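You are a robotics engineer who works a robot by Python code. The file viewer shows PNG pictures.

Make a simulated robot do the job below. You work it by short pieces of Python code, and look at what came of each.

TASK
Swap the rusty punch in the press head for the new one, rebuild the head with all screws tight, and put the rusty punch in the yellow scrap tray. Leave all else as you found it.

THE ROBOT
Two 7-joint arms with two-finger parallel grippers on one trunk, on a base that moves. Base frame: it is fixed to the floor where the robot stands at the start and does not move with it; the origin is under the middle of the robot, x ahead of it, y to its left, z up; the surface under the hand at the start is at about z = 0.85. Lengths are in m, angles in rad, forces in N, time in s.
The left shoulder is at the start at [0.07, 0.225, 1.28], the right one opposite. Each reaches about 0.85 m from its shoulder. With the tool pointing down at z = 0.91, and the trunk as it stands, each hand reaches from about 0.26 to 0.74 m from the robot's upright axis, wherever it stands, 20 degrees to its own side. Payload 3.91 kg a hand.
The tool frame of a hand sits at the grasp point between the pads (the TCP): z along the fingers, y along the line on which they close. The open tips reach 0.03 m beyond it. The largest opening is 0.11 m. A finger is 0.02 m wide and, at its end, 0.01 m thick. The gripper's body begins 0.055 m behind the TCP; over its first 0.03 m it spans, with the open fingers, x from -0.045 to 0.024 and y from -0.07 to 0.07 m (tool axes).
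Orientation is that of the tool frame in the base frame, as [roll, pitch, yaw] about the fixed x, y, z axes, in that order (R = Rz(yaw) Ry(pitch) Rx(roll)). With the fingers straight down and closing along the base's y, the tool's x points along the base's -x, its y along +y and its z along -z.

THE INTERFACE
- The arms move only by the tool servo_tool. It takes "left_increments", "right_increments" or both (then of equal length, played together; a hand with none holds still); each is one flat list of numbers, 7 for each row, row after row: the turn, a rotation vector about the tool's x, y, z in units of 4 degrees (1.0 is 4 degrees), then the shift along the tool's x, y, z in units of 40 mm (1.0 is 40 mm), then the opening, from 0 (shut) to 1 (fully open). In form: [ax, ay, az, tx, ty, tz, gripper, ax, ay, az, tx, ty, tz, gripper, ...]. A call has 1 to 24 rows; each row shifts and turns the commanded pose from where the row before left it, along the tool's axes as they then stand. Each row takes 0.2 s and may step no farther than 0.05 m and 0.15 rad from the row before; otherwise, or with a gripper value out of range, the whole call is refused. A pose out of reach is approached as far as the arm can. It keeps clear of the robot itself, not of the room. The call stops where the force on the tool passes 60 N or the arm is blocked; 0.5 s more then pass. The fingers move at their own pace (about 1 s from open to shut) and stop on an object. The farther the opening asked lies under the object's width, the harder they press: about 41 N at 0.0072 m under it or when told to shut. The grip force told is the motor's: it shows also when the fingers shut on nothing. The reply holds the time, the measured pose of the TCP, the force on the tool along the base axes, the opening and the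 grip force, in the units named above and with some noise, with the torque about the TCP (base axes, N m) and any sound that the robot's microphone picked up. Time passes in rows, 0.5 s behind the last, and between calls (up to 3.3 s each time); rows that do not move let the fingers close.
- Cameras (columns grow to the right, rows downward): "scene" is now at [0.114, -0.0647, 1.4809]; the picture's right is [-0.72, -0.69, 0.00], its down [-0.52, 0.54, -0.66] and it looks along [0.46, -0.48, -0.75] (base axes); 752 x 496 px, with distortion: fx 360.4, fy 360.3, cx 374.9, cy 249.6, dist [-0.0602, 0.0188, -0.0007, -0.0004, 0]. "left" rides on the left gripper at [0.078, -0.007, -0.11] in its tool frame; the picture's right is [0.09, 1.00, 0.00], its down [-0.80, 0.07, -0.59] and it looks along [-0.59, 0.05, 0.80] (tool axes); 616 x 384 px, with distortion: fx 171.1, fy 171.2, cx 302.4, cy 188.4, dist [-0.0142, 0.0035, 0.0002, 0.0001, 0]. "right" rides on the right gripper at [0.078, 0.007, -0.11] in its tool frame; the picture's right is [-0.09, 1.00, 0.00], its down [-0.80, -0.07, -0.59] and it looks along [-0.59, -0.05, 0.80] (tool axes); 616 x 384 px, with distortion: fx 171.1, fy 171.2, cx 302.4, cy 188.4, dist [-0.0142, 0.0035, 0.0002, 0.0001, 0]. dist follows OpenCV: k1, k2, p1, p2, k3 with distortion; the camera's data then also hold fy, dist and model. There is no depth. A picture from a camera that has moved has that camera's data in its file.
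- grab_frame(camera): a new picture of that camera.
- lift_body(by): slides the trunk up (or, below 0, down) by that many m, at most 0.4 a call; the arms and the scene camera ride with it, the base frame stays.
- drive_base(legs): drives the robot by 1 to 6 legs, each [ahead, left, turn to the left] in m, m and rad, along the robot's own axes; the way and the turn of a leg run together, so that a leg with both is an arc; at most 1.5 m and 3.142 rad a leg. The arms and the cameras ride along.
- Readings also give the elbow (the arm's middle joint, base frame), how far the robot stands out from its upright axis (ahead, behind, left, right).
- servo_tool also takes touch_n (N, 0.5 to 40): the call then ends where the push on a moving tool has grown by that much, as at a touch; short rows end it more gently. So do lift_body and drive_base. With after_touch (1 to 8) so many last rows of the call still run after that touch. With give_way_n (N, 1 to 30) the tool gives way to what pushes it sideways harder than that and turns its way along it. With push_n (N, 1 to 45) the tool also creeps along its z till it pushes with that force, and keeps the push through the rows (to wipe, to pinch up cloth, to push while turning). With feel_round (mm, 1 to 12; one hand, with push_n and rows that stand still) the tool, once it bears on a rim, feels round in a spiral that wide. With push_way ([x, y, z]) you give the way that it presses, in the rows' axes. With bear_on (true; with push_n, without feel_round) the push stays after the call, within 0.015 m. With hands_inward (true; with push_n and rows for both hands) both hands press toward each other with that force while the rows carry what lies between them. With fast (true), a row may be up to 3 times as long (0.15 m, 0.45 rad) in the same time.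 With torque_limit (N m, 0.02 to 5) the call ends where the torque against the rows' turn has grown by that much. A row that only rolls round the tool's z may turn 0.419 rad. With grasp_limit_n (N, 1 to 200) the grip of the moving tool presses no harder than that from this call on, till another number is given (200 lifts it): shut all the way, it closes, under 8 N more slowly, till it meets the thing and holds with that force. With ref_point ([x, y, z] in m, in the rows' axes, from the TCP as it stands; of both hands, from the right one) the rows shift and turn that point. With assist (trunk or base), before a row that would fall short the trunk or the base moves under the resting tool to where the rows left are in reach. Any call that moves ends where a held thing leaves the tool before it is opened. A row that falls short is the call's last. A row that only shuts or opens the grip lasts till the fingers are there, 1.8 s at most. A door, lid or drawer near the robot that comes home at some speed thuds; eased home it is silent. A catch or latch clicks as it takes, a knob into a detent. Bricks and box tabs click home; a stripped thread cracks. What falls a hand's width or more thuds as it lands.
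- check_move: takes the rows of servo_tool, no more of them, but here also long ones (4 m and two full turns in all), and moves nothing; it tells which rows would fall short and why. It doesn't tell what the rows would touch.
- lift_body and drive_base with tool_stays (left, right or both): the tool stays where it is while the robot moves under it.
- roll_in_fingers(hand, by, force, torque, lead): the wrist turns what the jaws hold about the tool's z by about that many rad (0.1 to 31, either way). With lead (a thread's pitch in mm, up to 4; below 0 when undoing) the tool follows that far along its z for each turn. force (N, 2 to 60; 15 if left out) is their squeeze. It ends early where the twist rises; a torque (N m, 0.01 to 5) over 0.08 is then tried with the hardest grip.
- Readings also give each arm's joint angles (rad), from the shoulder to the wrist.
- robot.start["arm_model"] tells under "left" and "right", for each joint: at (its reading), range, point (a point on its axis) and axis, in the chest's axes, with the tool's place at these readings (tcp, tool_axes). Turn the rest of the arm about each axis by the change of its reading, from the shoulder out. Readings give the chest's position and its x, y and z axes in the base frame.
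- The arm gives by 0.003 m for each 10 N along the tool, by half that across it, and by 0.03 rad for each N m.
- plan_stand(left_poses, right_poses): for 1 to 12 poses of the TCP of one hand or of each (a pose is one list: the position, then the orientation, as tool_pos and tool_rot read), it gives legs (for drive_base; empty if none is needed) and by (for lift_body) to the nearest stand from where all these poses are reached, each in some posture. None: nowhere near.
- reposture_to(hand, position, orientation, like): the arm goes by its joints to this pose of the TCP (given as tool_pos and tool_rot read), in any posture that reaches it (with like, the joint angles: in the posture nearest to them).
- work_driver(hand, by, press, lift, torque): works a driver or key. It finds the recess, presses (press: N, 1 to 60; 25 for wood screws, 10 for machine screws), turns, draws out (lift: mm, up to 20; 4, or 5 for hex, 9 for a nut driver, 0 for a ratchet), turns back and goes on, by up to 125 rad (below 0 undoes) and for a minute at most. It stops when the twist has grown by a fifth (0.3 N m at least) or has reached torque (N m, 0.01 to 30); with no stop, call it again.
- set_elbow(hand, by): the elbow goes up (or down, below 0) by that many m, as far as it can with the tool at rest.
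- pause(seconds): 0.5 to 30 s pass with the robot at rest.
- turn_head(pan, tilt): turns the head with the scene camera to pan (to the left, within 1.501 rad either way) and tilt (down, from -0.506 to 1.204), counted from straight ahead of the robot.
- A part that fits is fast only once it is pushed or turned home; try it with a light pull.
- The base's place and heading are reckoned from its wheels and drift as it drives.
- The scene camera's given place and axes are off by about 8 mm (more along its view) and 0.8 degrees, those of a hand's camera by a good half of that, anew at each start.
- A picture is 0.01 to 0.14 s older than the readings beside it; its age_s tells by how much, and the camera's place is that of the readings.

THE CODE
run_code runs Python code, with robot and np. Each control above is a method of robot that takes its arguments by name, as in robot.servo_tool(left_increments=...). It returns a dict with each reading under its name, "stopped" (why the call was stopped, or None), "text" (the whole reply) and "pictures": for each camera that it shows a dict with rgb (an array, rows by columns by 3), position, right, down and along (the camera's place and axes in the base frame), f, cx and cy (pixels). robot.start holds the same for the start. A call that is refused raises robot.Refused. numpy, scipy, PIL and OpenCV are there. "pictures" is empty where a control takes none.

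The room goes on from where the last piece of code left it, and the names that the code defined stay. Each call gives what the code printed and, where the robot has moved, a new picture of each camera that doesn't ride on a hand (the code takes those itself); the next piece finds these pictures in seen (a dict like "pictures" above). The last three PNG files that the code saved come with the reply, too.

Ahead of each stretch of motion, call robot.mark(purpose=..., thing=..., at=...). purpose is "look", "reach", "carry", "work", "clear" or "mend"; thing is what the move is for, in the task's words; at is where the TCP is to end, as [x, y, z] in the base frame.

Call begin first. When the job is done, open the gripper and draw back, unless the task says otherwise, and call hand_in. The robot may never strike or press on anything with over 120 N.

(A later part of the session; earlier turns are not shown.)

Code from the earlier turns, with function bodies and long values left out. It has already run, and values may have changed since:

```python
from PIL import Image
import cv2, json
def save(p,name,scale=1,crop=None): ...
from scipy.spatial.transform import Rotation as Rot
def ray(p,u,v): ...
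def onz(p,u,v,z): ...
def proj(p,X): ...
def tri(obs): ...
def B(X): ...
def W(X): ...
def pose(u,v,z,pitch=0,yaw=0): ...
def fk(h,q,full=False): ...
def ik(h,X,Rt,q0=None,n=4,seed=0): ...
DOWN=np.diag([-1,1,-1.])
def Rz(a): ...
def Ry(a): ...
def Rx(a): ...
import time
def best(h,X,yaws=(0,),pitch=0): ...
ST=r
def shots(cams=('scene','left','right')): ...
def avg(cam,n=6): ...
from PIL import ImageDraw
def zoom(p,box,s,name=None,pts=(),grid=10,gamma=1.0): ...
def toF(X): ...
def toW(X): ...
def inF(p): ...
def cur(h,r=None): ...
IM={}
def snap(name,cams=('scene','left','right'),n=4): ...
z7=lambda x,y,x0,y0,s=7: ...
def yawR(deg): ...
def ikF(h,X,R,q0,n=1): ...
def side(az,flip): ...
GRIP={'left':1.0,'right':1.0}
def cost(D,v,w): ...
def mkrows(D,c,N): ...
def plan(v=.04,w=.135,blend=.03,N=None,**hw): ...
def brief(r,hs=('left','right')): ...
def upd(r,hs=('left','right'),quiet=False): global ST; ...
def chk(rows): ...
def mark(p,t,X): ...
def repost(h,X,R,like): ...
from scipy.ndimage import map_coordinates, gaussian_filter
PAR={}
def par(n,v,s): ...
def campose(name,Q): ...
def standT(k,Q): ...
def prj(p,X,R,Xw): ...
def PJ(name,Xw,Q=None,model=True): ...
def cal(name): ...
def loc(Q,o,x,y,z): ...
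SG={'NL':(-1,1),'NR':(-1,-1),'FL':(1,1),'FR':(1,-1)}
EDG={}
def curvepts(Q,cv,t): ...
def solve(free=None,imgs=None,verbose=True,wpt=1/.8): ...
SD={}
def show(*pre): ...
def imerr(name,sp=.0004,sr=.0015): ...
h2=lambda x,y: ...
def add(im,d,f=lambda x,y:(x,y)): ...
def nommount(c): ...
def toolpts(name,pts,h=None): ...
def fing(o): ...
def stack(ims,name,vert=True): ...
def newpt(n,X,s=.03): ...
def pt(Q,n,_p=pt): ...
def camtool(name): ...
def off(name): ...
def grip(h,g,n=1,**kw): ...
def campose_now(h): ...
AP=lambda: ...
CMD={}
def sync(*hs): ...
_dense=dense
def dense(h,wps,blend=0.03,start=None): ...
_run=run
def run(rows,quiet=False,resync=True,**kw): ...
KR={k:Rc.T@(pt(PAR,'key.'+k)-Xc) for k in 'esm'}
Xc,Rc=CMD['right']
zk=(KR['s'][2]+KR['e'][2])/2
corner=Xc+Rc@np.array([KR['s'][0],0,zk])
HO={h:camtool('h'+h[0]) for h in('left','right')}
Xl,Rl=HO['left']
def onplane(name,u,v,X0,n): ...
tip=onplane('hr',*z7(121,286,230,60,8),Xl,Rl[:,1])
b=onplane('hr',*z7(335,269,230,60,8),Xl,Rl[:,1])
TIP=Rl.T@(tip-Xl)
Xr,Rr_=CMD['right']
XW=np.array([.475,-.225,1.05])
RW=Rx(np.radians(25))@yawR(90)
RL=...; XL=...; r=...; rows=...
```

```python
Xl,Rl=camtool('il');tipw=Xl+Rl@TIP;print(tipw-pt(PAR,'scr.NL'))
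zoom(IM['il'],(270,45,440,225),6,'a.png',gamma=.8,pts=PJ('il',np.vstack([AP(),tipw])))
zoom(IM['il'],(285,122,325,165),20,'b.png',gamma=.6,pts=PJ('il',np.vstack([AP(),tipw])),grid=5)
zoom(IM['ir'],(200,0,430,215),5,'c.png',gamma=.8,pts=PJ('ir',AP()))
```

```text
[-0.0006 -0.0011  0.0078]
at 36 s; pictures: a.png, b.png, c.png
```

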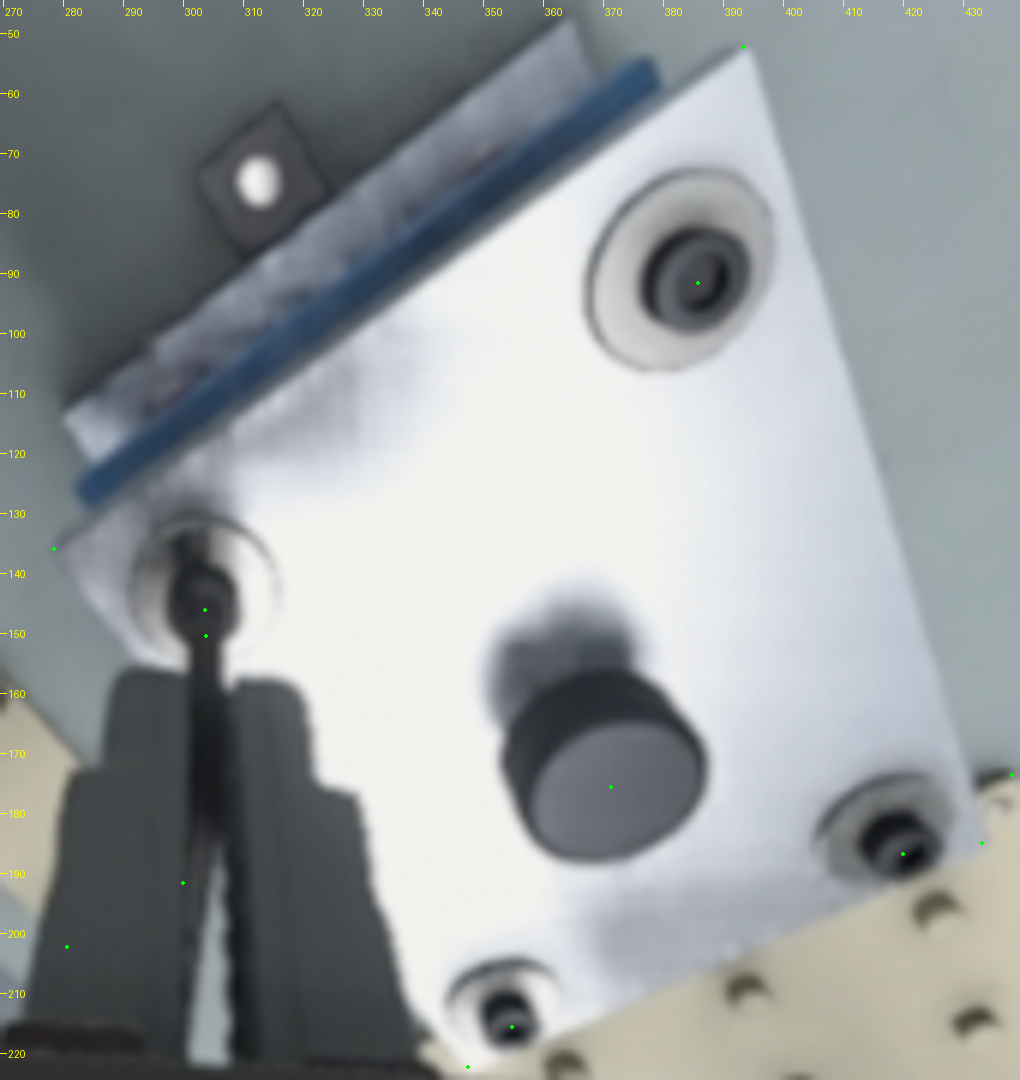

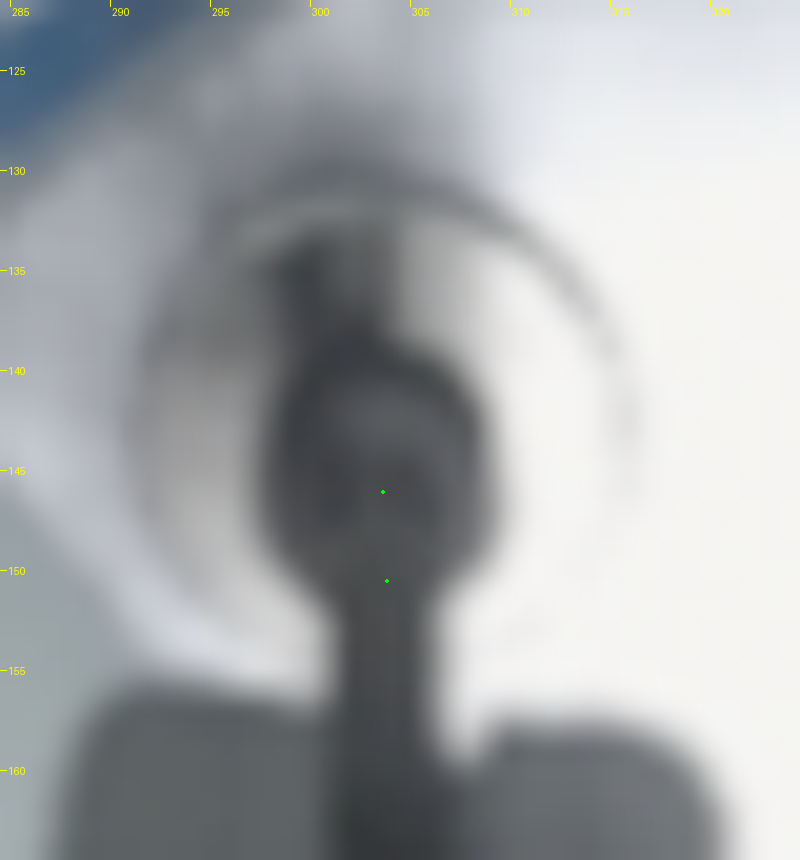

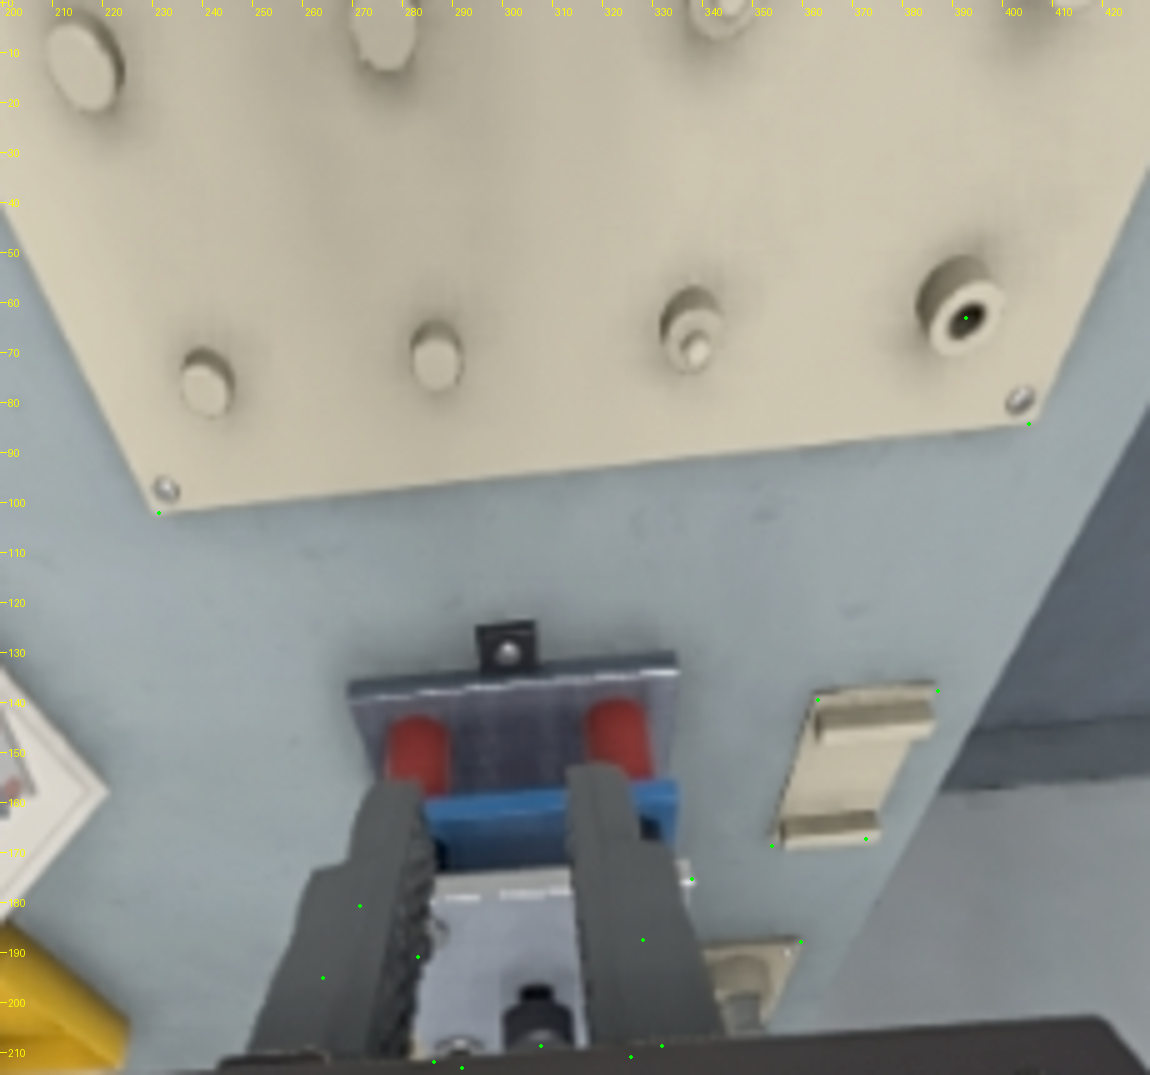

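```python
add('il',{'plate.FL':(748,42),'plate.NL':(54,549),'plate.FR':(988,846),'scr.FL':(700,284),'scr.FR':(906,855),'scr.NR':(513,1028),'knob.c':(615,792)},lambda x,y:z7(x,y,270,45,6));imerr('il',.0005,.001)
add('ir',{'padR.FL':(154,516),'padR.NL':(1035,422),'hole.0':(966,319)},lambda x,y:z7(x,y,200,0,5));imerr('ir',.0005,.001)
solve(verbose=False);show('plate','sx','sy','scr')
mark('work','near left screw (undo)',XL-[0,0,.011])
r=upd(robot.work_driver(hand='left',by=-0.8,press=10,lift=5,torque=1.2),('left',))
sync('left');snap('j',('left','scene'))
Xl,Rl=camtool('jl');tipw=Xl+Rl@TIP;print(tipw-pt(PAR,'scr.NL'))
zoom(IM['jl'],(265,110,345,215),8,'a.png',gamma=.7,pts=PJ('jl',np.vstack([AP(),tipw])))
```

```text
platex=0.4746(0.4) platey=-0.0037(0.4) platez=0.9572(0.7) platea=0.0021(2.7) platehx=0.0595(0.3) platehy=0.0796(0.3)
sx=0.0416(0.3)
sy=0.0599(0.3)
scrz=0.9690(0.7)
t=98.7 stopped=the bit has found no recess
 left [0.4348 0.0521 1.0205] yaw/pit/rol [91.06 -4.13 -2.73] F [ 0.  -0.4 -0.9] T [-0.04  0.02 -0.02] open 0.0053 grip 41.1 q [ 2.07  0.24 -2.11  1.88 -1.12  0.3  -1.55]
  turned: 0.0 | stopped: the bit has found no recess
[ 0.0041 -0.0055  0.0009]
at 99 s; pictures: scene, a.png
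```

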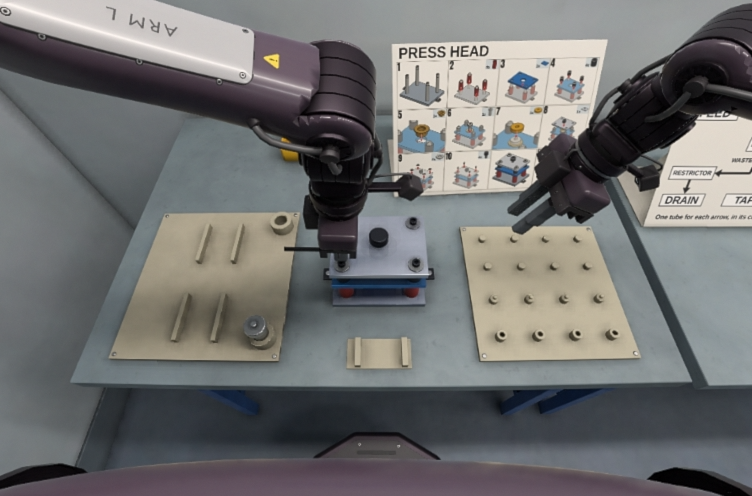

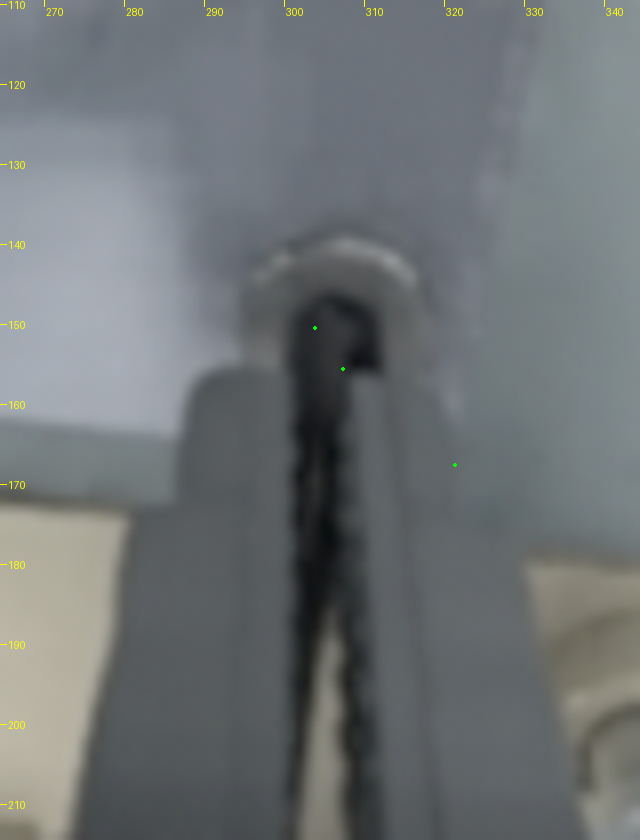

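```python
def topview(name,c,half=.011,n=220,z=None,gamma=.5,stretch=True):
    g=np.linspace(half,-half,n);Xg,Yg=np.meshgrid(g,g,indexing='ij')
    P3=np.stack([c[0]+Xg.ravel(),c[1]+Yg.ravel(),np.full(n*n,c[2] if z is None else z)],1)
    uv=PJ(name,P3).astype(np.float32).reshape(n,n,2)
    a=cv2.remap(IM[name]['rgb'],uv[...,0],uv[...,1],cv2.INTER_CUBIC).astype(float)
    if stretch:
        m=np.hypot(Xg,Yg)<half*.5;lo,hi=a[m].min(),np.percentile(a[m],98)*1.3
        a=np.clip((a-lo)/(hi-lo),0,1)*255
    im=Image.fromarray(a.astype(np.uint8));d=ImageDraw.Draw(im);d.text((2,2),name,fill=(255,0,0));d.line([n/2-4,n/2,n/2+4,n/2],fill=(0,255,0));d.line([n/2,n/2-4,n/2,n/2+4],fill=(0,255,0))
    return im
def gridim(rows_,name):
    n=rows_[0][0].width;o=Image.new('RGB',(n*max(len(r) for r in rows_),n*len(rows_)))
    for i,r in enumerate(rows_):
        for j,im in enumerate(r): o.paste(im,(j*n,i*n))
    o.save(name)
V={'NL':['al','fr','gl','ar','as'],'NR':['al','br','fr','ar','as'],'FL':['al','il','br','gl','as'],'FR':['al','il','ar','as']}
gridim([[topview(n,pt(PAR,'scr.'+k)) for n in V[k]] for k in V],'a.png')
Xl,Rl=camtool('jl')
zoom(IM['js'],(275,230,365,280),12,'b.png',pts=PJ('js',[Xl+Rl@TIP,Xl+Rl@np.array([TIP[0]-.0914,0,.0175]),pt(PAR,'scr.NL')]))
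```

```text
at 99 s; pictures: a.png, b.png
```

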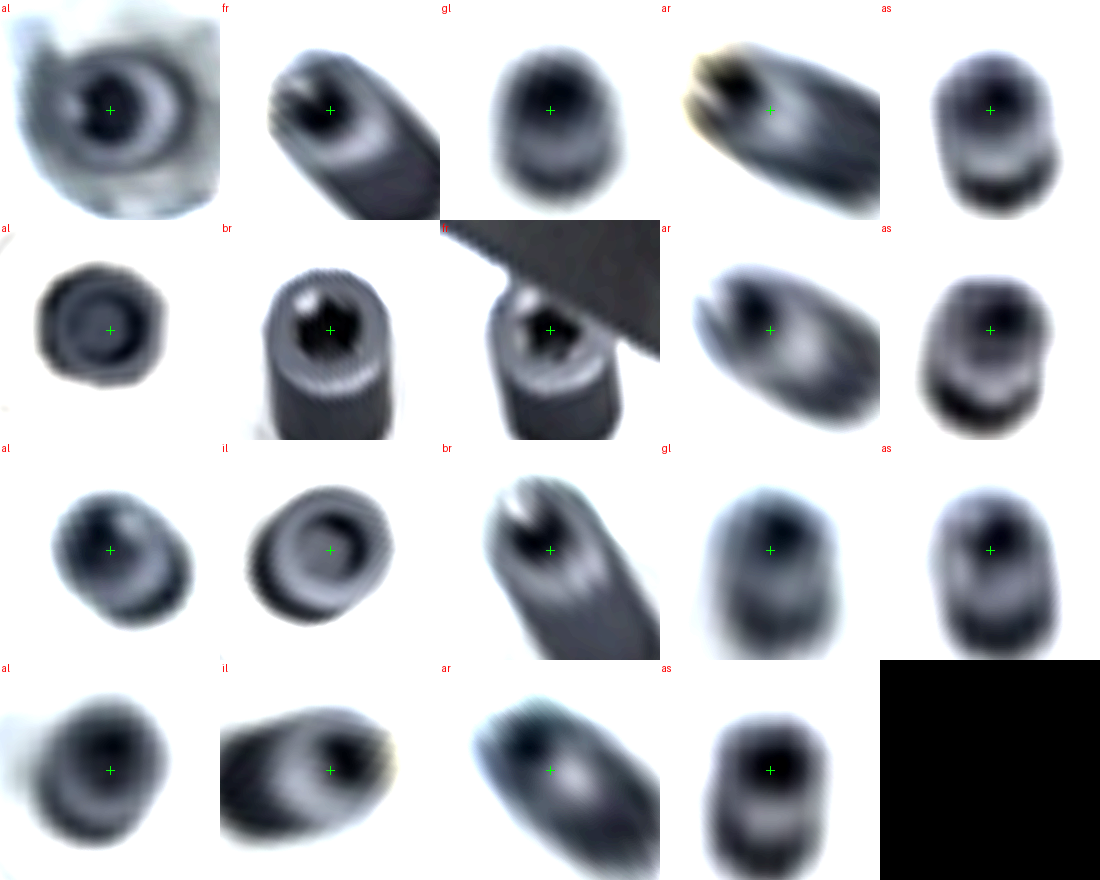

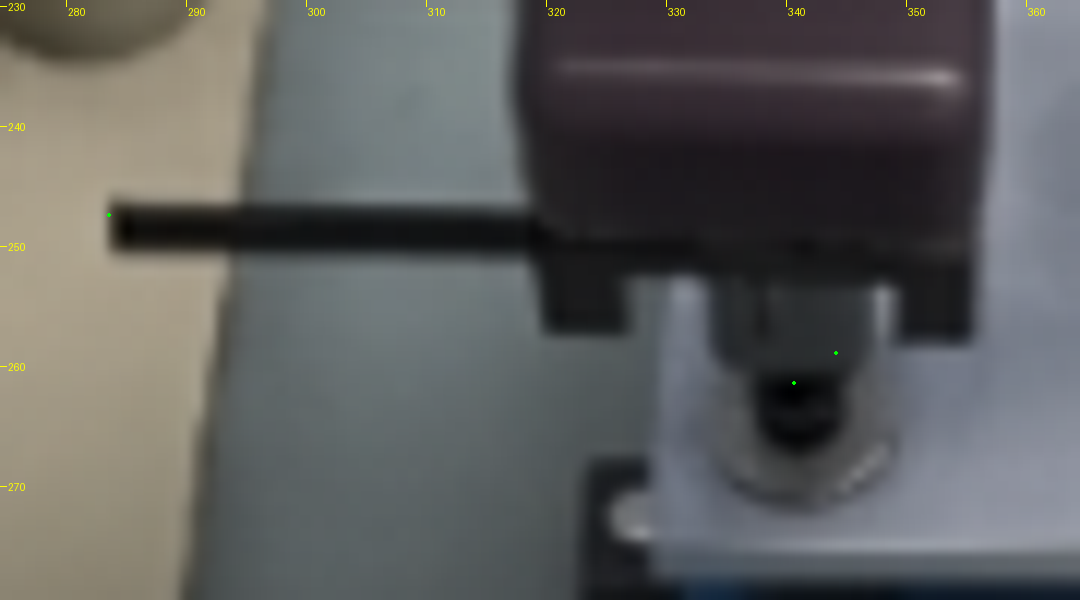

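```python
def hexang(name,c):
    th=np.linspace(0,2*np.pi,120,endpoint=False);out=0
    g=IM[name]['rgb'].astype(float).mean(2)
    for r_ in(.0028,.0032,.0036):
        uv=PJ(name,c+r_*np.stack([np.cos(th),np.sin(th),0*th],1));I=map_coordinates(g,[uv[:,1],uv[:,0]],order=3)
        out=out-(I*np.exp(6j*th)).mean()
    return round(np.degrees(np.angle(out))/6%60,1),round(abs(out),2)
for k in V: print(k,[(n,hexang(n,pt(PAR,'scr.'+k))) for n in V[k]])
def tipnow():
    X,R=campose_now('left');return X+R@TIP,Rot.from_matrix(R@DOWN.T).as_euler('ZYX',degrees=True)
def keypose(k,yaw,dz,dxy=(0,0)):
    R=yawR(yaw);return pt(PAR,'scr.'+k)+[dxy[0],dxy[1],dz]-R@TIP,R
def turnrows(deg,step,g=0.0,pre=0):
    n=int(np.ceil(abs(deg)/step-1e-6));return np.array([[0,0,0,0,0,0,g]]*pre+[[0,0,-deg/n/4,0,0,0,g]]*n,float)
X0,R0=CMD['left'];X1,R1=keypose('NL',91,.003)
mark('mend','hex key to the near left screw',X1)
run(plan(left=[(X0+[0,0,.003],R0,0),(X1,R1,0)],v=.005,w=.04,blend=.002))
t,e=tipnow();print('tip',(t-pt(PAR,'scr.NL'))*1e3,e)
snap('k',('left',))
zoom(IM['kl'],(285,122,325,165),20,'a.png',gamma=.6,pts=PJ('kl',np.vstack([AP(),t])),grid=5)
```

```text
NL [('al', (np.float64(0.7), np.float64(1.89))), ('fr', (np.float64(18.8), np.float64(1.94))), ('gl', (np.float64(29.1), np.float64(0.05))), ('ar', (np.float64(51.3), np.float64(0.25))), ('as', (np.float64(22.5), np.float64(0.2)))]
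NR [('al', (np.float64(23.1), np.float64(0.88))), ('br', (np.float64(9.8), np.float64(6.51))), ('fr', (np.float64(16.2), np.float64(5.73))), ('ar', (np.float64(30.8), np.float64(0.26))), ('as', (np.float64(38.4), np.float64(0.97)))]
FL [('al', (np.float64(6.7), np.float64(0.43))), ('il', (np.float64(16.4), np.float64(0.77))), ('br', (np.float64(6.8), np.float64(2.17))), ('gl', (np.float64(5.4), np.float64(0.18))), ('as', (np.float64(49.4), np.float64(0.7)))]
FR [('al', (np.float64(38.0), np.float64(0.58))), ('il', (np.float64(15.7), np.float64(0.66))), ('ar', (np.float64(34.5), np.float64(0.58))), ('as', (np.float64(32.1), np.float64(0.35)))]
t=100.4 stopped=None
 left [0.4306 0.0617 1.0219] yaw/pit/rol [90.89  0.06  0.21] F [ 0.1  0.3 -0.6] T [-0.01 -0.01  0.  ] open 0.0053 grip 41.1 q [ 2.06  0.34 -2.11  1.91 -1.08  0.32 -1.6 ]
  left joints allow a turn about the tool's z of: [1.571, -4.712]
   cam-derived left [0.4308 0.0626 1.0216] [90.91  0.04  0.05]
tip [-2.0467  1.3746  2.276 ] [90.906   0.0355  0.0531]
at 100 s; pictures: scene, a.png
```

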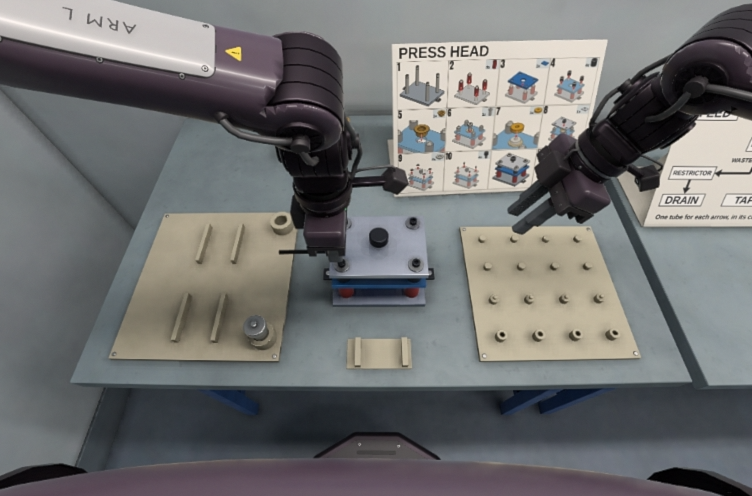

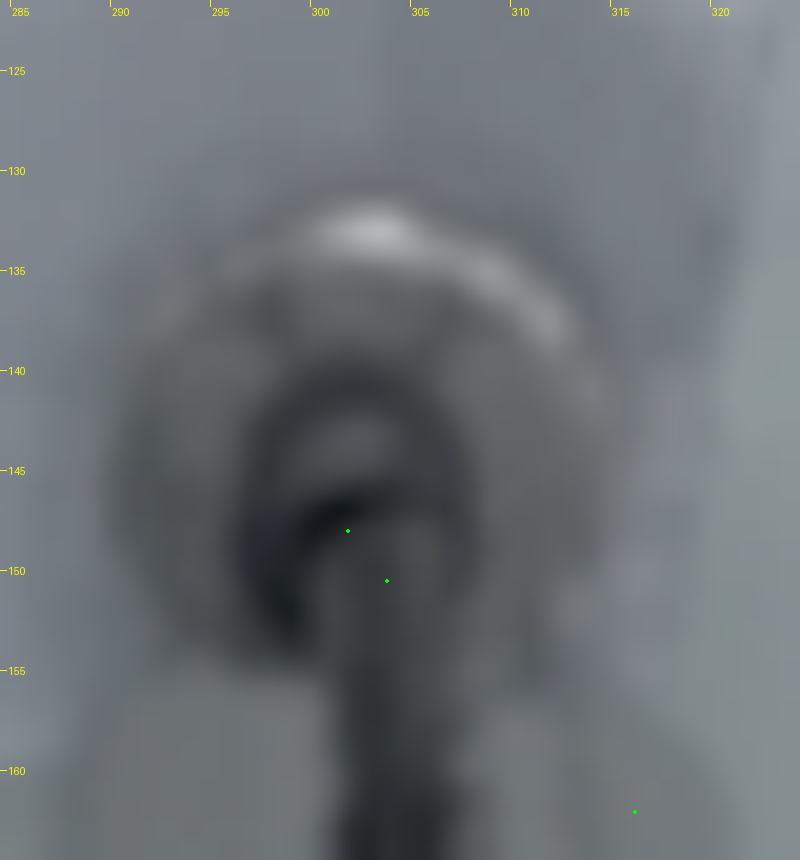

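```python
def nudge(h,d,R=None,n=2,**kw):
    X0,R0=CMD[h];return run(plan(N=n,**{h:[(X0+np.array(d,float),R if R is not None else R0,GRIP[h])]}),**kw)
t,e=tipnow();d=pt(PAR,'scr.NL')+[0,0,.0015]-t
nudge('left',d,quiet=True)
t,e=tipnow();print('tip',(t-pt(PAR,'scr.NL'))*1e3,e)
if np.linalg.norm((t-pt(PAR,'scr.NL'))[:2])<.0006:
    mark('work','near left screw (undo)',CMD['left'][0]-[0,0,.005])
    run({'left':turnrows(66,3,pre=2)},push_n=6,torque_limit=.25,ref_point=[float(x) for x in TIP])
    t,e=tipnow();print('tip',(t-pt(PAR,'scr.NL'))*1e3,e)
snap('k2',('left',))
zoom(IM['k2l'],(285,122,325,165),20,'a.png',gamma=.6,pts=PJ('k2l',np.vstack([AP(),t])),grid=5)
```

```text
tip [ 1.1257 -1.3616  2.3634] [91.0074  0.0503  0.1034]
at 101 s; pictures: scene, a.png
```

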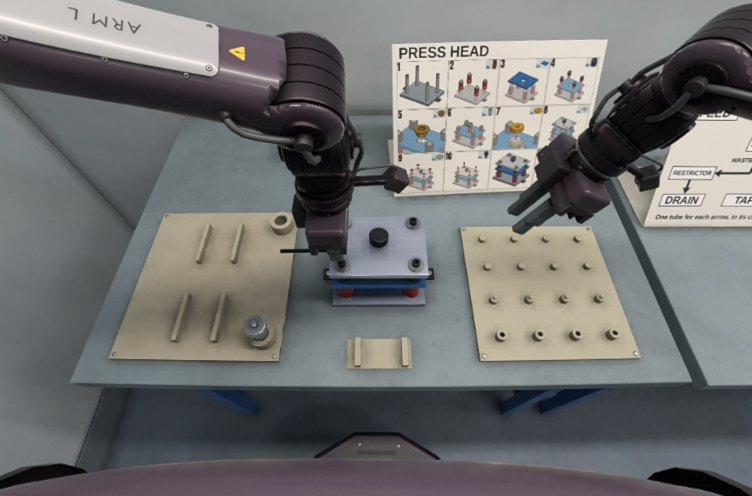

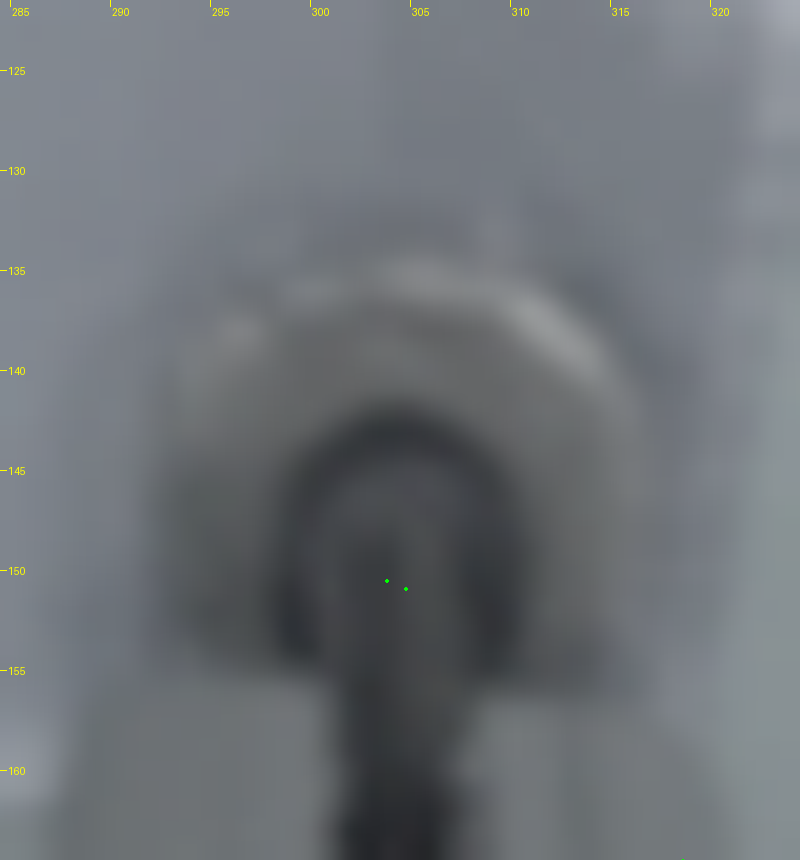

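```python
par('hr',.0065,.0005);par('kr',.015,.002);par('knobb',.970,.003);par('holer',.0045,.001);par('washz',.9605,.001);par('wr',.013,.002)
def pt(Q,n,_p=pt):
    if n=='knob.b': return loc(Q,'plate',0,0,Q['knobb'])
    return _p(Q,n)
HELD={}   # image name -> list of (centre in tool frame, half sizes) boxes to mask
def boxpts(c,hs): return np.array([[c[0]+a*hs[0],c[1]+b*hs[1],c[2]+d*hs[2]] for a in(-1,1) for b in(-1,1) for d in(-1,1)])
KEYBOX=lambda:[((TIP[0],0,.034),(.0036,.0032,.017)),((-.04,0,.0175),(.048,.0032,.0036))]
def mask(name,extra=()):
    p=IM[name];H,W_=p['rgb'].shape[:2];m=np.zeros((H,W_),np.uint8);c=p['cam'][0]
    if c!='s':
        o=p['open'][p['cam']]/2+PAR['fo']
        poly={'l':[(0,384),(120,262),(125,244),(160,205),(445,224),(482,272),(570,384)],'r':[(70,384),(70,340),(140,240),(162,213),(435,198),(455,240),(530,340),(530,384)]}[c]
        cv2.fillPoly(m,[np.array(poly,np.int32)],1)
        for b in [((0,s*(o+.005),-.013),(.01,.005,.042)) for s in(-1,1)]+[((0,s*(o+.009),-.028),(.011,.009,.032)) for s in(-1,1)]+list(HELD.get(name,[])):
            cv2.fillConvexPoly(m,cv2.convexHull(np.round(PJ('T'+c,boxpts(*b))).astype(np.int32)),1)
    for poly in list(extra)+p.get('extra',[]): cv2.fillPoly(m,[np.array(poly,np.int32)],1)
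    m=cv2.dilate(m,np.ones((5,5),np.uint8));m[:4]=m[-4:]=1;m[:,:4]=m[:,-4:]=1
    return m
def findedges(name,specs,rad=1.6,thr=3):
    # spec: (curve,part,polarity,weight); part all/far/near; polarity +1 = brighter outside
    p=IM[name];g=p['rgb'].astype(float);g=gaussian_filter(g,(.4,.4,0));m=mask(name);H,W_=m.shape;out=[]
    Xc,Rc=campose(name,PAR);Rs,ts=standT(p['stand'],PAR);Xc=Rs.T@(Xc-ts);ax=Rs.T@Rc[:,2]
    for cv,part,pol,w in specs:
        t=np.linspace(.04,.96,200) if cv[0]=='L' else np.linspace(0,2*np.pi,200,endpoint=False)
        Xw=curvepts(PAR,cv,t);ok=((Xw-Xc)@ax>.3*np.linalg.norm(Xw-Xc,axis=1))
        if cv[0]=='L':
            ctr=loc(PAR,cv[1].split('.')[0],0,0,Xw[0,2]);d=Xw[-1]-Xw[0];n3=np.array([-d[1],d[0],0]);n3/=np.linalg.norm(n3);n3=np.tile(n3*np.sign(n3@(Xw[100]-ctr)),(200,1))
        else: n3=np.stack([np.cos(t),np.sin(t),0*t],1)
        s=((Xw-Xc)*n3).sum(1)
        if part=='far': ok&=s>0
        if part=='near': ok&=s<0
        if ok.sum()<3: continue
        t,Xw,n3=t[ok],Xw[ok],n3[ok];uv=PJ(name,Xw);tg=PJ(name,curvepts(PAR,cv,t+1e-3))-uv
        n=np.stack([-tg[:,1],tg[:,0]],1);n/=np.linalg.norm(n,axis=1)[:,None];n*=np.sign(((PJ(name,Xw+n3*1e-3)-uv)*n).sum(1))[:,None]
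        ok=(uv[:,0]>0)&(uv[:,0]<W_-1)&(uv[:,1]>0)&(uv[:,1]<H-1);ok[ok]=m[np.round(uv[ok,1]).astype(int),np.round(uv[ok,0]).astype(int)]==0
        idx=[];last=None
        for i in np.where(ok)[0]:
            if last is None or np.linalg.norm(uv[i]-last)>(4 if cv[0]=='L' else 1.3): idx.append(i);last=uv[i]
        if len(idx)<3: continue
        t,uv,n=t[idx],uv[idx],n[idx];ss=np.arange(-rad-.5,rad+.51,.1);Pp=uv[:,None]+n[:,None]*ss[None,:,None]
        x0,y0=np.maximum(Pp.reshape(-1,2).min(0).astype(int)-5,0);x1,y1=Pp.reshape(-1,2).max(0).astype(int)+6
        I=np.stack([map_coordinates(g[y0:y1,x0:x1,k],[Pp[...,1]-y0,Pp[...,0]-x0],order=3,mode='nearest') for k in range(3)],-1)
        G=(I[:,10:]-I[:,:-10]);G=G.mean(-1)*pol if pol else np.linalg.norm(G,axis=-1)/1.7
        j=G.argmax(1);good=(j>0)&(j<G.shape[1]-1)&(G.max(1)>thr)
        if good.sum()>=3: out.append((cv,t[good],(uv+n*ss[5:-5][j][:,None])[good],n[good],w))
    EDG[name]=out;return out
def rect(o,part='far',w=1.2): return [(('L',o+'.'+a,o+'.'+b),part,0,w) for a,b in(('NL','NR'),('NR','FR'),('FR','FL'),('FL','NL'))]
def heads(ks=SG): return [(('C','scr.'+k,'hr'),'far',1,1.5) for k in ks]+[(('C','wash.'+k,'hr'),'near',1,1.5) for k in ks]
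KNOB=[(('C','knob.c','kr'),'far',1,1.5),(('C','knob.b','kr'),'near',1,1.0)]
HOLES=lambda ks=range(4):[(('C','hole.%d'%i,'holer'),'all',1,1.5) for i in ks]
PADS=rect('padR','all',1.)+rect('padL','all',1.)+rect('crad','all',.7)
def edgeshow(name,box,s,fn=None,gamma=.8):
    im=zoom(IM[name],box,s,gamma=gamma);d=ImageDraw.Draw(im);x0,y0=box[:2]
    for cv,t,m,n,w in EDG[name]:
        for col,U in(((255,0,0),m),((0,255,0),PJ(name,curvepts(PAR,cv,t)))):
            for q in U: X=(q[0]-x0+.5)*s;Y=(q[1]-y0+.5)*s;d.ellipse([X-1,Y-1,X+1,Y+1],fill=col)
    if fn: im.save(fn)
    return im
use=['as','al','ar','bl','br','cr','fl','fr','gl','il','ir','jl','kl','k2l']
for n in use:
    if n in('il','jl','kl','k2l'): HELD[n]=KEYBOX()
    keep={k:PAR.get(n+'_e%d'%k,0) for k in range(6)};imerr(n,.0007,.0015)
    for k in keep: PAR[n+'_e%d'%k]=keep[k]
t0=time.time()
for it in range(3):
    for n in use: findedges(n,(heads()+KNOB+rect('plate') if n not in('ir','cr') else [])+HOLES()+PADS,rad=2.2 if it==0 else 1.3)
    solve(wpt=.6)
print(time.time()-t0)
show('s_m','l_m','r_m','fz','fh','fo','padR','padL','plate','kn','kr','hr','sx','sy','scr','wash','hole')
for n in use: print(n,np.array([PAR[n+'_e%d'%k] for k in range(6)])*1e3)
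edgeshow('k2l',(190,40,400,220),6,'a.png');edgeshow('br',(0,55,330,240),4,'b.png');edgeshow('il',(270,45,440,225),6,'c.png')
```

```text
{'Tl': 0.26, 'Tr': 0.36, 'al': 0.12, 'ar': 0.29, 'as': 0.15, 'bl': 0.22, 'br': 0.26, 'cr': 0.13, 'fl': 0.16, 'fr': 0.21, 'gl': 0.16, 'il': 0.18, 'ir': 0.18, 'jl': 0.12, 'k2l': 0.15, 'kl': 0.14}
{'Tl': 0.27, 'Tr': 0.4, 'al': 0.12, 'ar': 0.23, 'as': 0.15, 'bl': 0.18, 'br': 0.28, 'cr': 0.13, 'fl': 0.14, 'fr': 0.16, 'gl': 0.16, 'il': 0.17, 'ir': 0.17, 'jl': 0.13, 'k2l': 0.15, 'kl': 0.14}
{'Tl': 0.27, 'Tr': 0.4, 'al': 0.12, 'ar': 0.2, 'as': 0.14, 'bl': 0.19, 'br': 0.3, 'cr': 0.12, 'fl': 0.15, 'fr': 0.17, 'gl': 0.12, 'il': 0.16, 'ir': 0.19, 'jl': 0.13, 'k2l': 0.14, 'kl': 0.15}
10.92284345626831
s_m0=0.0070(1.1) s_m1=-0.0032(1.3) s_m2=0.0036(1.1) s_m3=0.0024(2.3) s_m4=-0.0115(2.0) s_m5=-0.0008(1.9)
l_m0=-0.0017(0.3) l_m1=-0.0008(0.4) l_m2=0.0079(0.5) l_m3=-0.0031(0.9) l_m4=0.0048(1.0) l_m5=0.0002(1.2)
r_m0=0.0022(0.4) r_m1=0.0027(0.5) r_m2=0.0011(0.6) r_m3=0.0009(1.3) r_m4=-0.0006(1.2) r_m5=-0.0007(1.3)
fz=0.0294(0.7)
fhx=0.0095(0.5)
fo=0.0009(0.5)
padRx=0.4463(0.5) padRy=-0.3143(0.5) padRz=0.8563(0.6) padRa=0.0028(1.7) padRhx=0.1400(0.3) padRhy=0.1400(0.3)
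padLx=0.4642(0.5) padLy=0.3177(0.6) padLz=0.8530(20.0) padLa=0.0044(1.7) padLhx=0.1605(0.3) padLhy=0.1508(0.3)
platex=0.4749(0.3) platey=-0.0036(0.3) platez=0.9573(0.5) platea=0.0026(1.4) platehx=0.0597(0.1) platehy=0.0798(0.2)
knobz=0.9841(0.5) knobb=0.9701(0.5)
kr=0.0156(0.0)
hr=0.0062(0.0)
sx=0.0421(0.1)
sy=0.0600(0.1)
scrz=0.9692(0.5)
washz=0.9614(0.5)
holex=-0.1002(0.3) holed=0.0663(0.2) holez=0.8722(0.6) holer=0.0040(0.1)
as [ 0.0629 -0.0946 -0.0186  0.2085 -0.0553  0.1548]
al [-0.2266  0.0154  0.5056 -0.8249 -0.847  -1.1125]
ar [ 0.1009 -0.4673  0.2937 -0.2662 -0.0299 -1.0285]
bl [ 0.0196 -0.3788 -0.1412 -0.2908  0.1848  0.2086]
br [-0.1275  0.1547 -0.4381 -0.2799 -0.0242  0.0085]
cr [ 0.3054  0.2577  0.4588  0.3883 -0.2815 -0.1245]
fl [ 0.1369  0.0768  0.3325  0.3648 -0.2308  0.5734]
fr [-0.348  -0.3909 -0.0039 -0.4713 -0.301  -0.131 ]
gl [ 0.2018  0.0928 -0.3269 -1.2166  0.2079  1.3293]
il [ 0.2482  0.3009 -0.6271  1.2903 -0.1666 -1.0476]
ir [-0.1532  0.0551 -0.74   -0.2535  0.0954  0.5982]
jl [-0.7049  0.3387  0.0069 -0.0354  1.4399  0.2685]
kl [ 0.7094 -0.4453  0.5552 -0.4197  1.1034  0.2911]
k2l [-0.2303  0.4866 -0.3405  0.4642  0.5227 -0.1712]
at 101 s; pictures: a.png, b.png, c.png
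```

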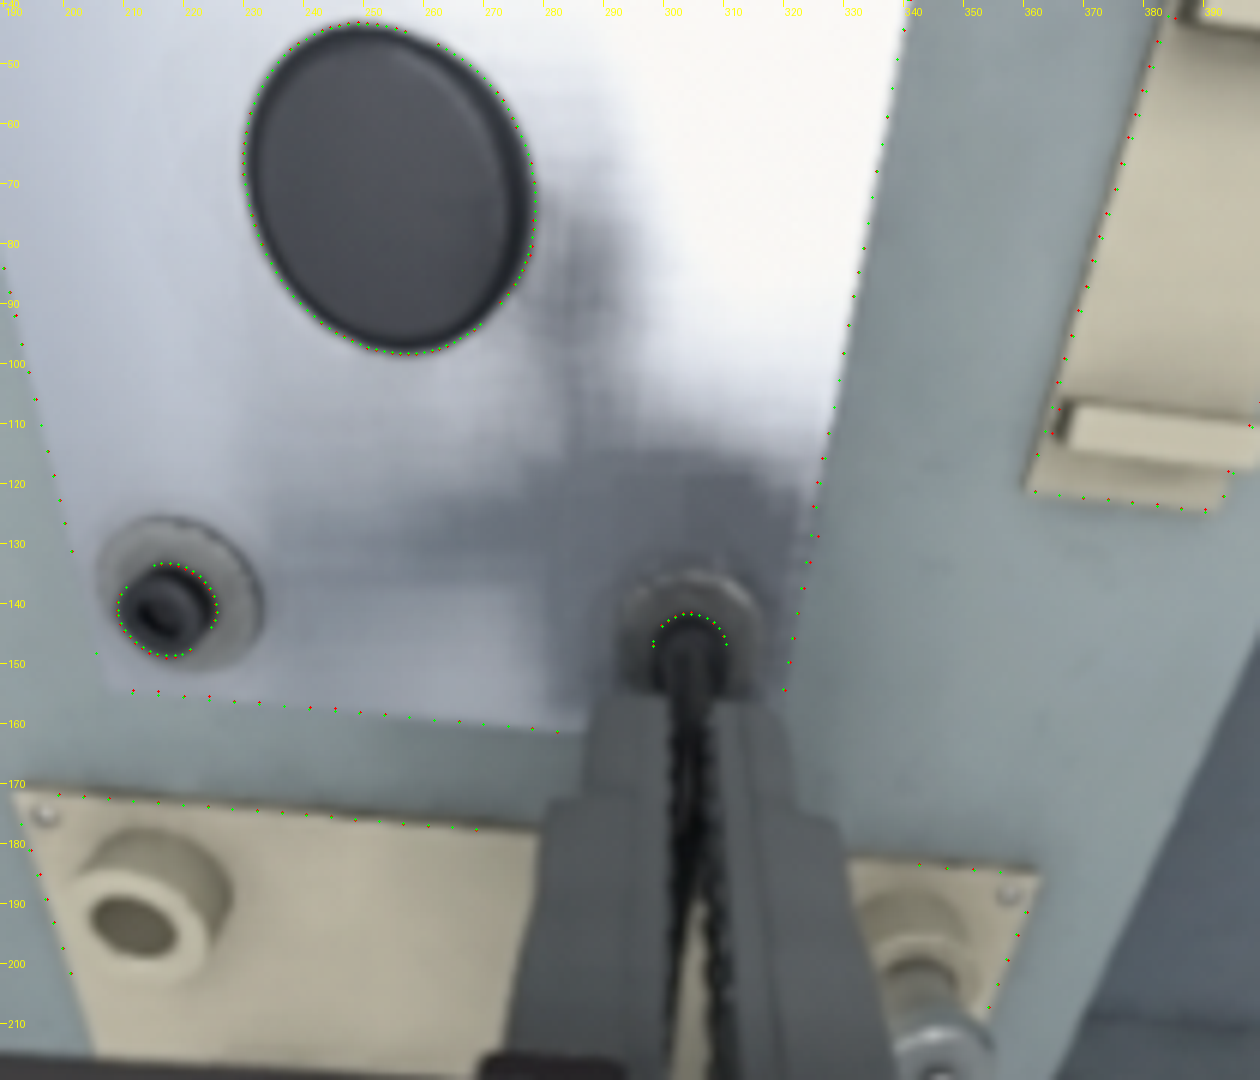

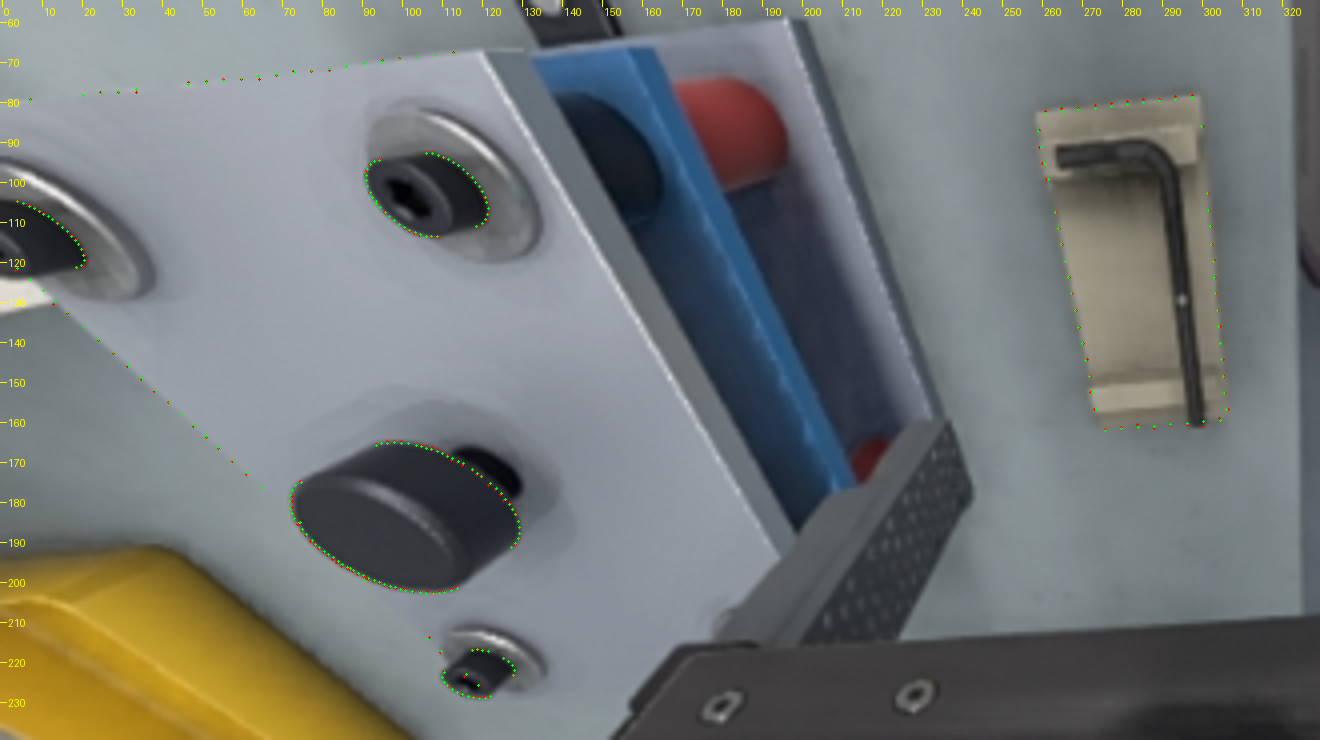

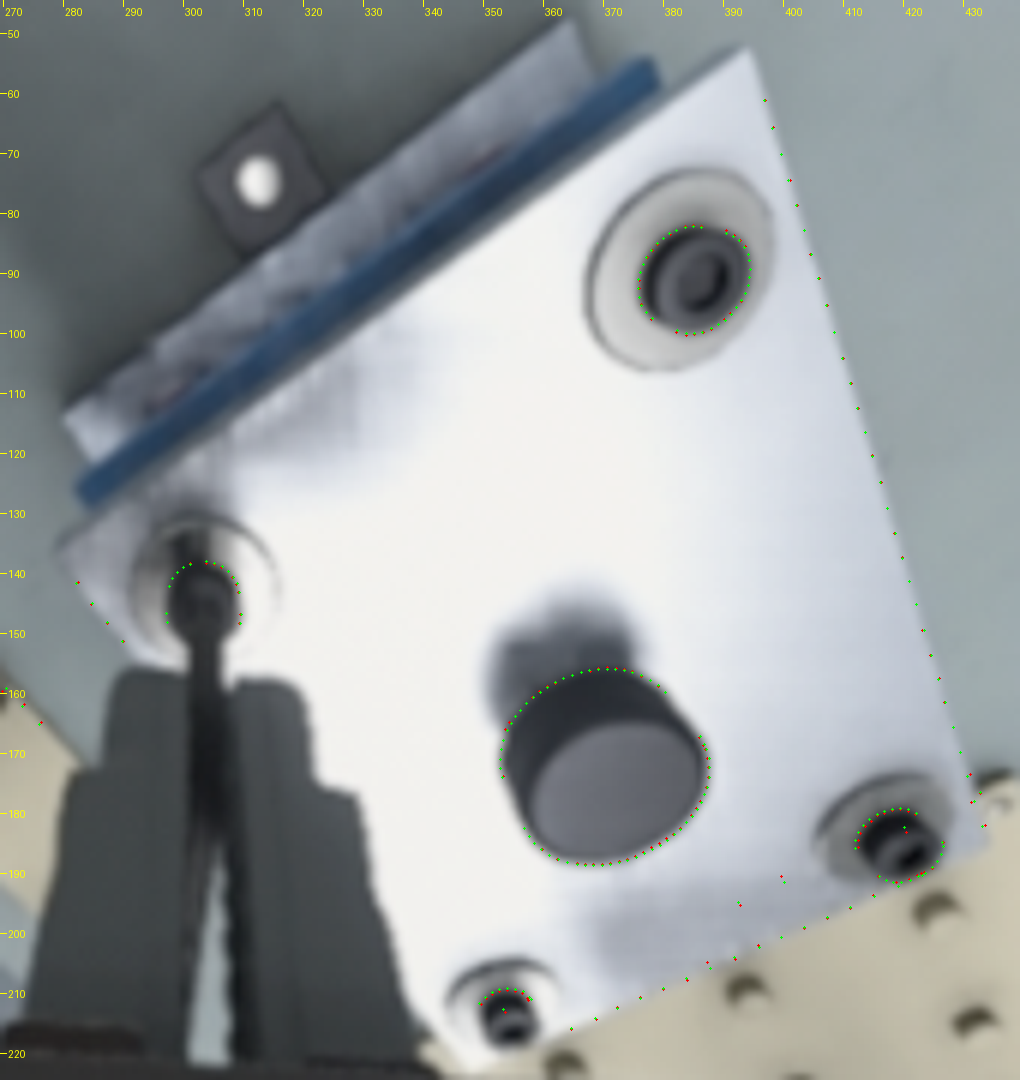

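```python
def truetool(name):
    c=IM[name]['cam'][0];X,R=campose(name,PAR);Xm,Rm=campose('T'+c,PAR);Rt=R@Rm.T;return X-Rt@Xm,Rt
SCENE=[heads()+KNOB+rect('plate')+HOLES()+PADS]
HOLD={'left':KEYBOX,'right':lambda:[]}
def fitim(n,specs=None,sp=.0008):
    imerr(n,sp,.0012)
    for rad in(2.5,1.5,1.2):
        findedges(n,specs or SCENE[0],rad);solve(free=lambda k:k.startswith(n+'_e'),imgs=[n],verbose=False)
    return truetool(n)
NV=[0]
def vis(h,specs=None,quiet=False):
    NV[0]+=1;n='v%d'%NV[0];snap(n,(h,),3);n+=h[0];HELD[n]=HOLD[h]()
    CMD[h]=fitim(n,specs);LAST[h]=n
    if not quiet: print('  vis',n,CMD[h][0],Rot.from_matrix(CMD[h][1]@DOWN.T).as_euler('ZYX',degrees=True).round(2),'corr',(np.array([PAR[n+'_e%d'%k] for k in range(3)])*1e3).round(1),'sd',(np.array([SD[n+'_e%d'%k] for k in range(3)])*1e3).round(2))
    return n
LAST={}
HELD['hl']=KEYBOX();Xl,Rl=fitim('hl');Xr,Rr_=fitim('hr');HO={'left':(Xl,Rl),'right':(Xr,Rr_)}
for uv in((121,286),(335,269),(517,485),(546,735)): print(Rl.T@(onplane('hr',*z7(*uv,230,60,8),Xl,Rl[:,1])-Xl))
for n in('il','jl','kl','k2l'):
    X,R=truetool(n);print(n,(X+R@TIP-pt(PAR,'scr.NL'))*1e3)
hexp=[TIP+[.00346*np.cos(a),.00346*np.sin(a),0] for a in np.arange(6)*np.pi/3]
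zoom(IM['hl'],(290,138,320,168),24,'a.png',gamma=.8,pts=PJ('Tl',hexp),grid=5)
zoom(IM['hr'],(238,80,278,110),24,'b.png',gamma=.6,pts=PJ('hr',np.array(hexp)@Rl.T+Xl),grid=5)
```

```text
[ 0.0057 -0.      0.0507]
[ 0.0053 -0.      0.0318]
[-0.0141  0.      0.0182]
[-0.0396  0.      0.0181]
il [-0.3648 -0.726   6.9087]
jl [ 3.328  -5.397   0.7292]
kl [-1.3182  0.6229  2.6365]
k2l [ 1.0353 -1.0412  1.8832]
at 101 s; pictures: a.png, b.png
```

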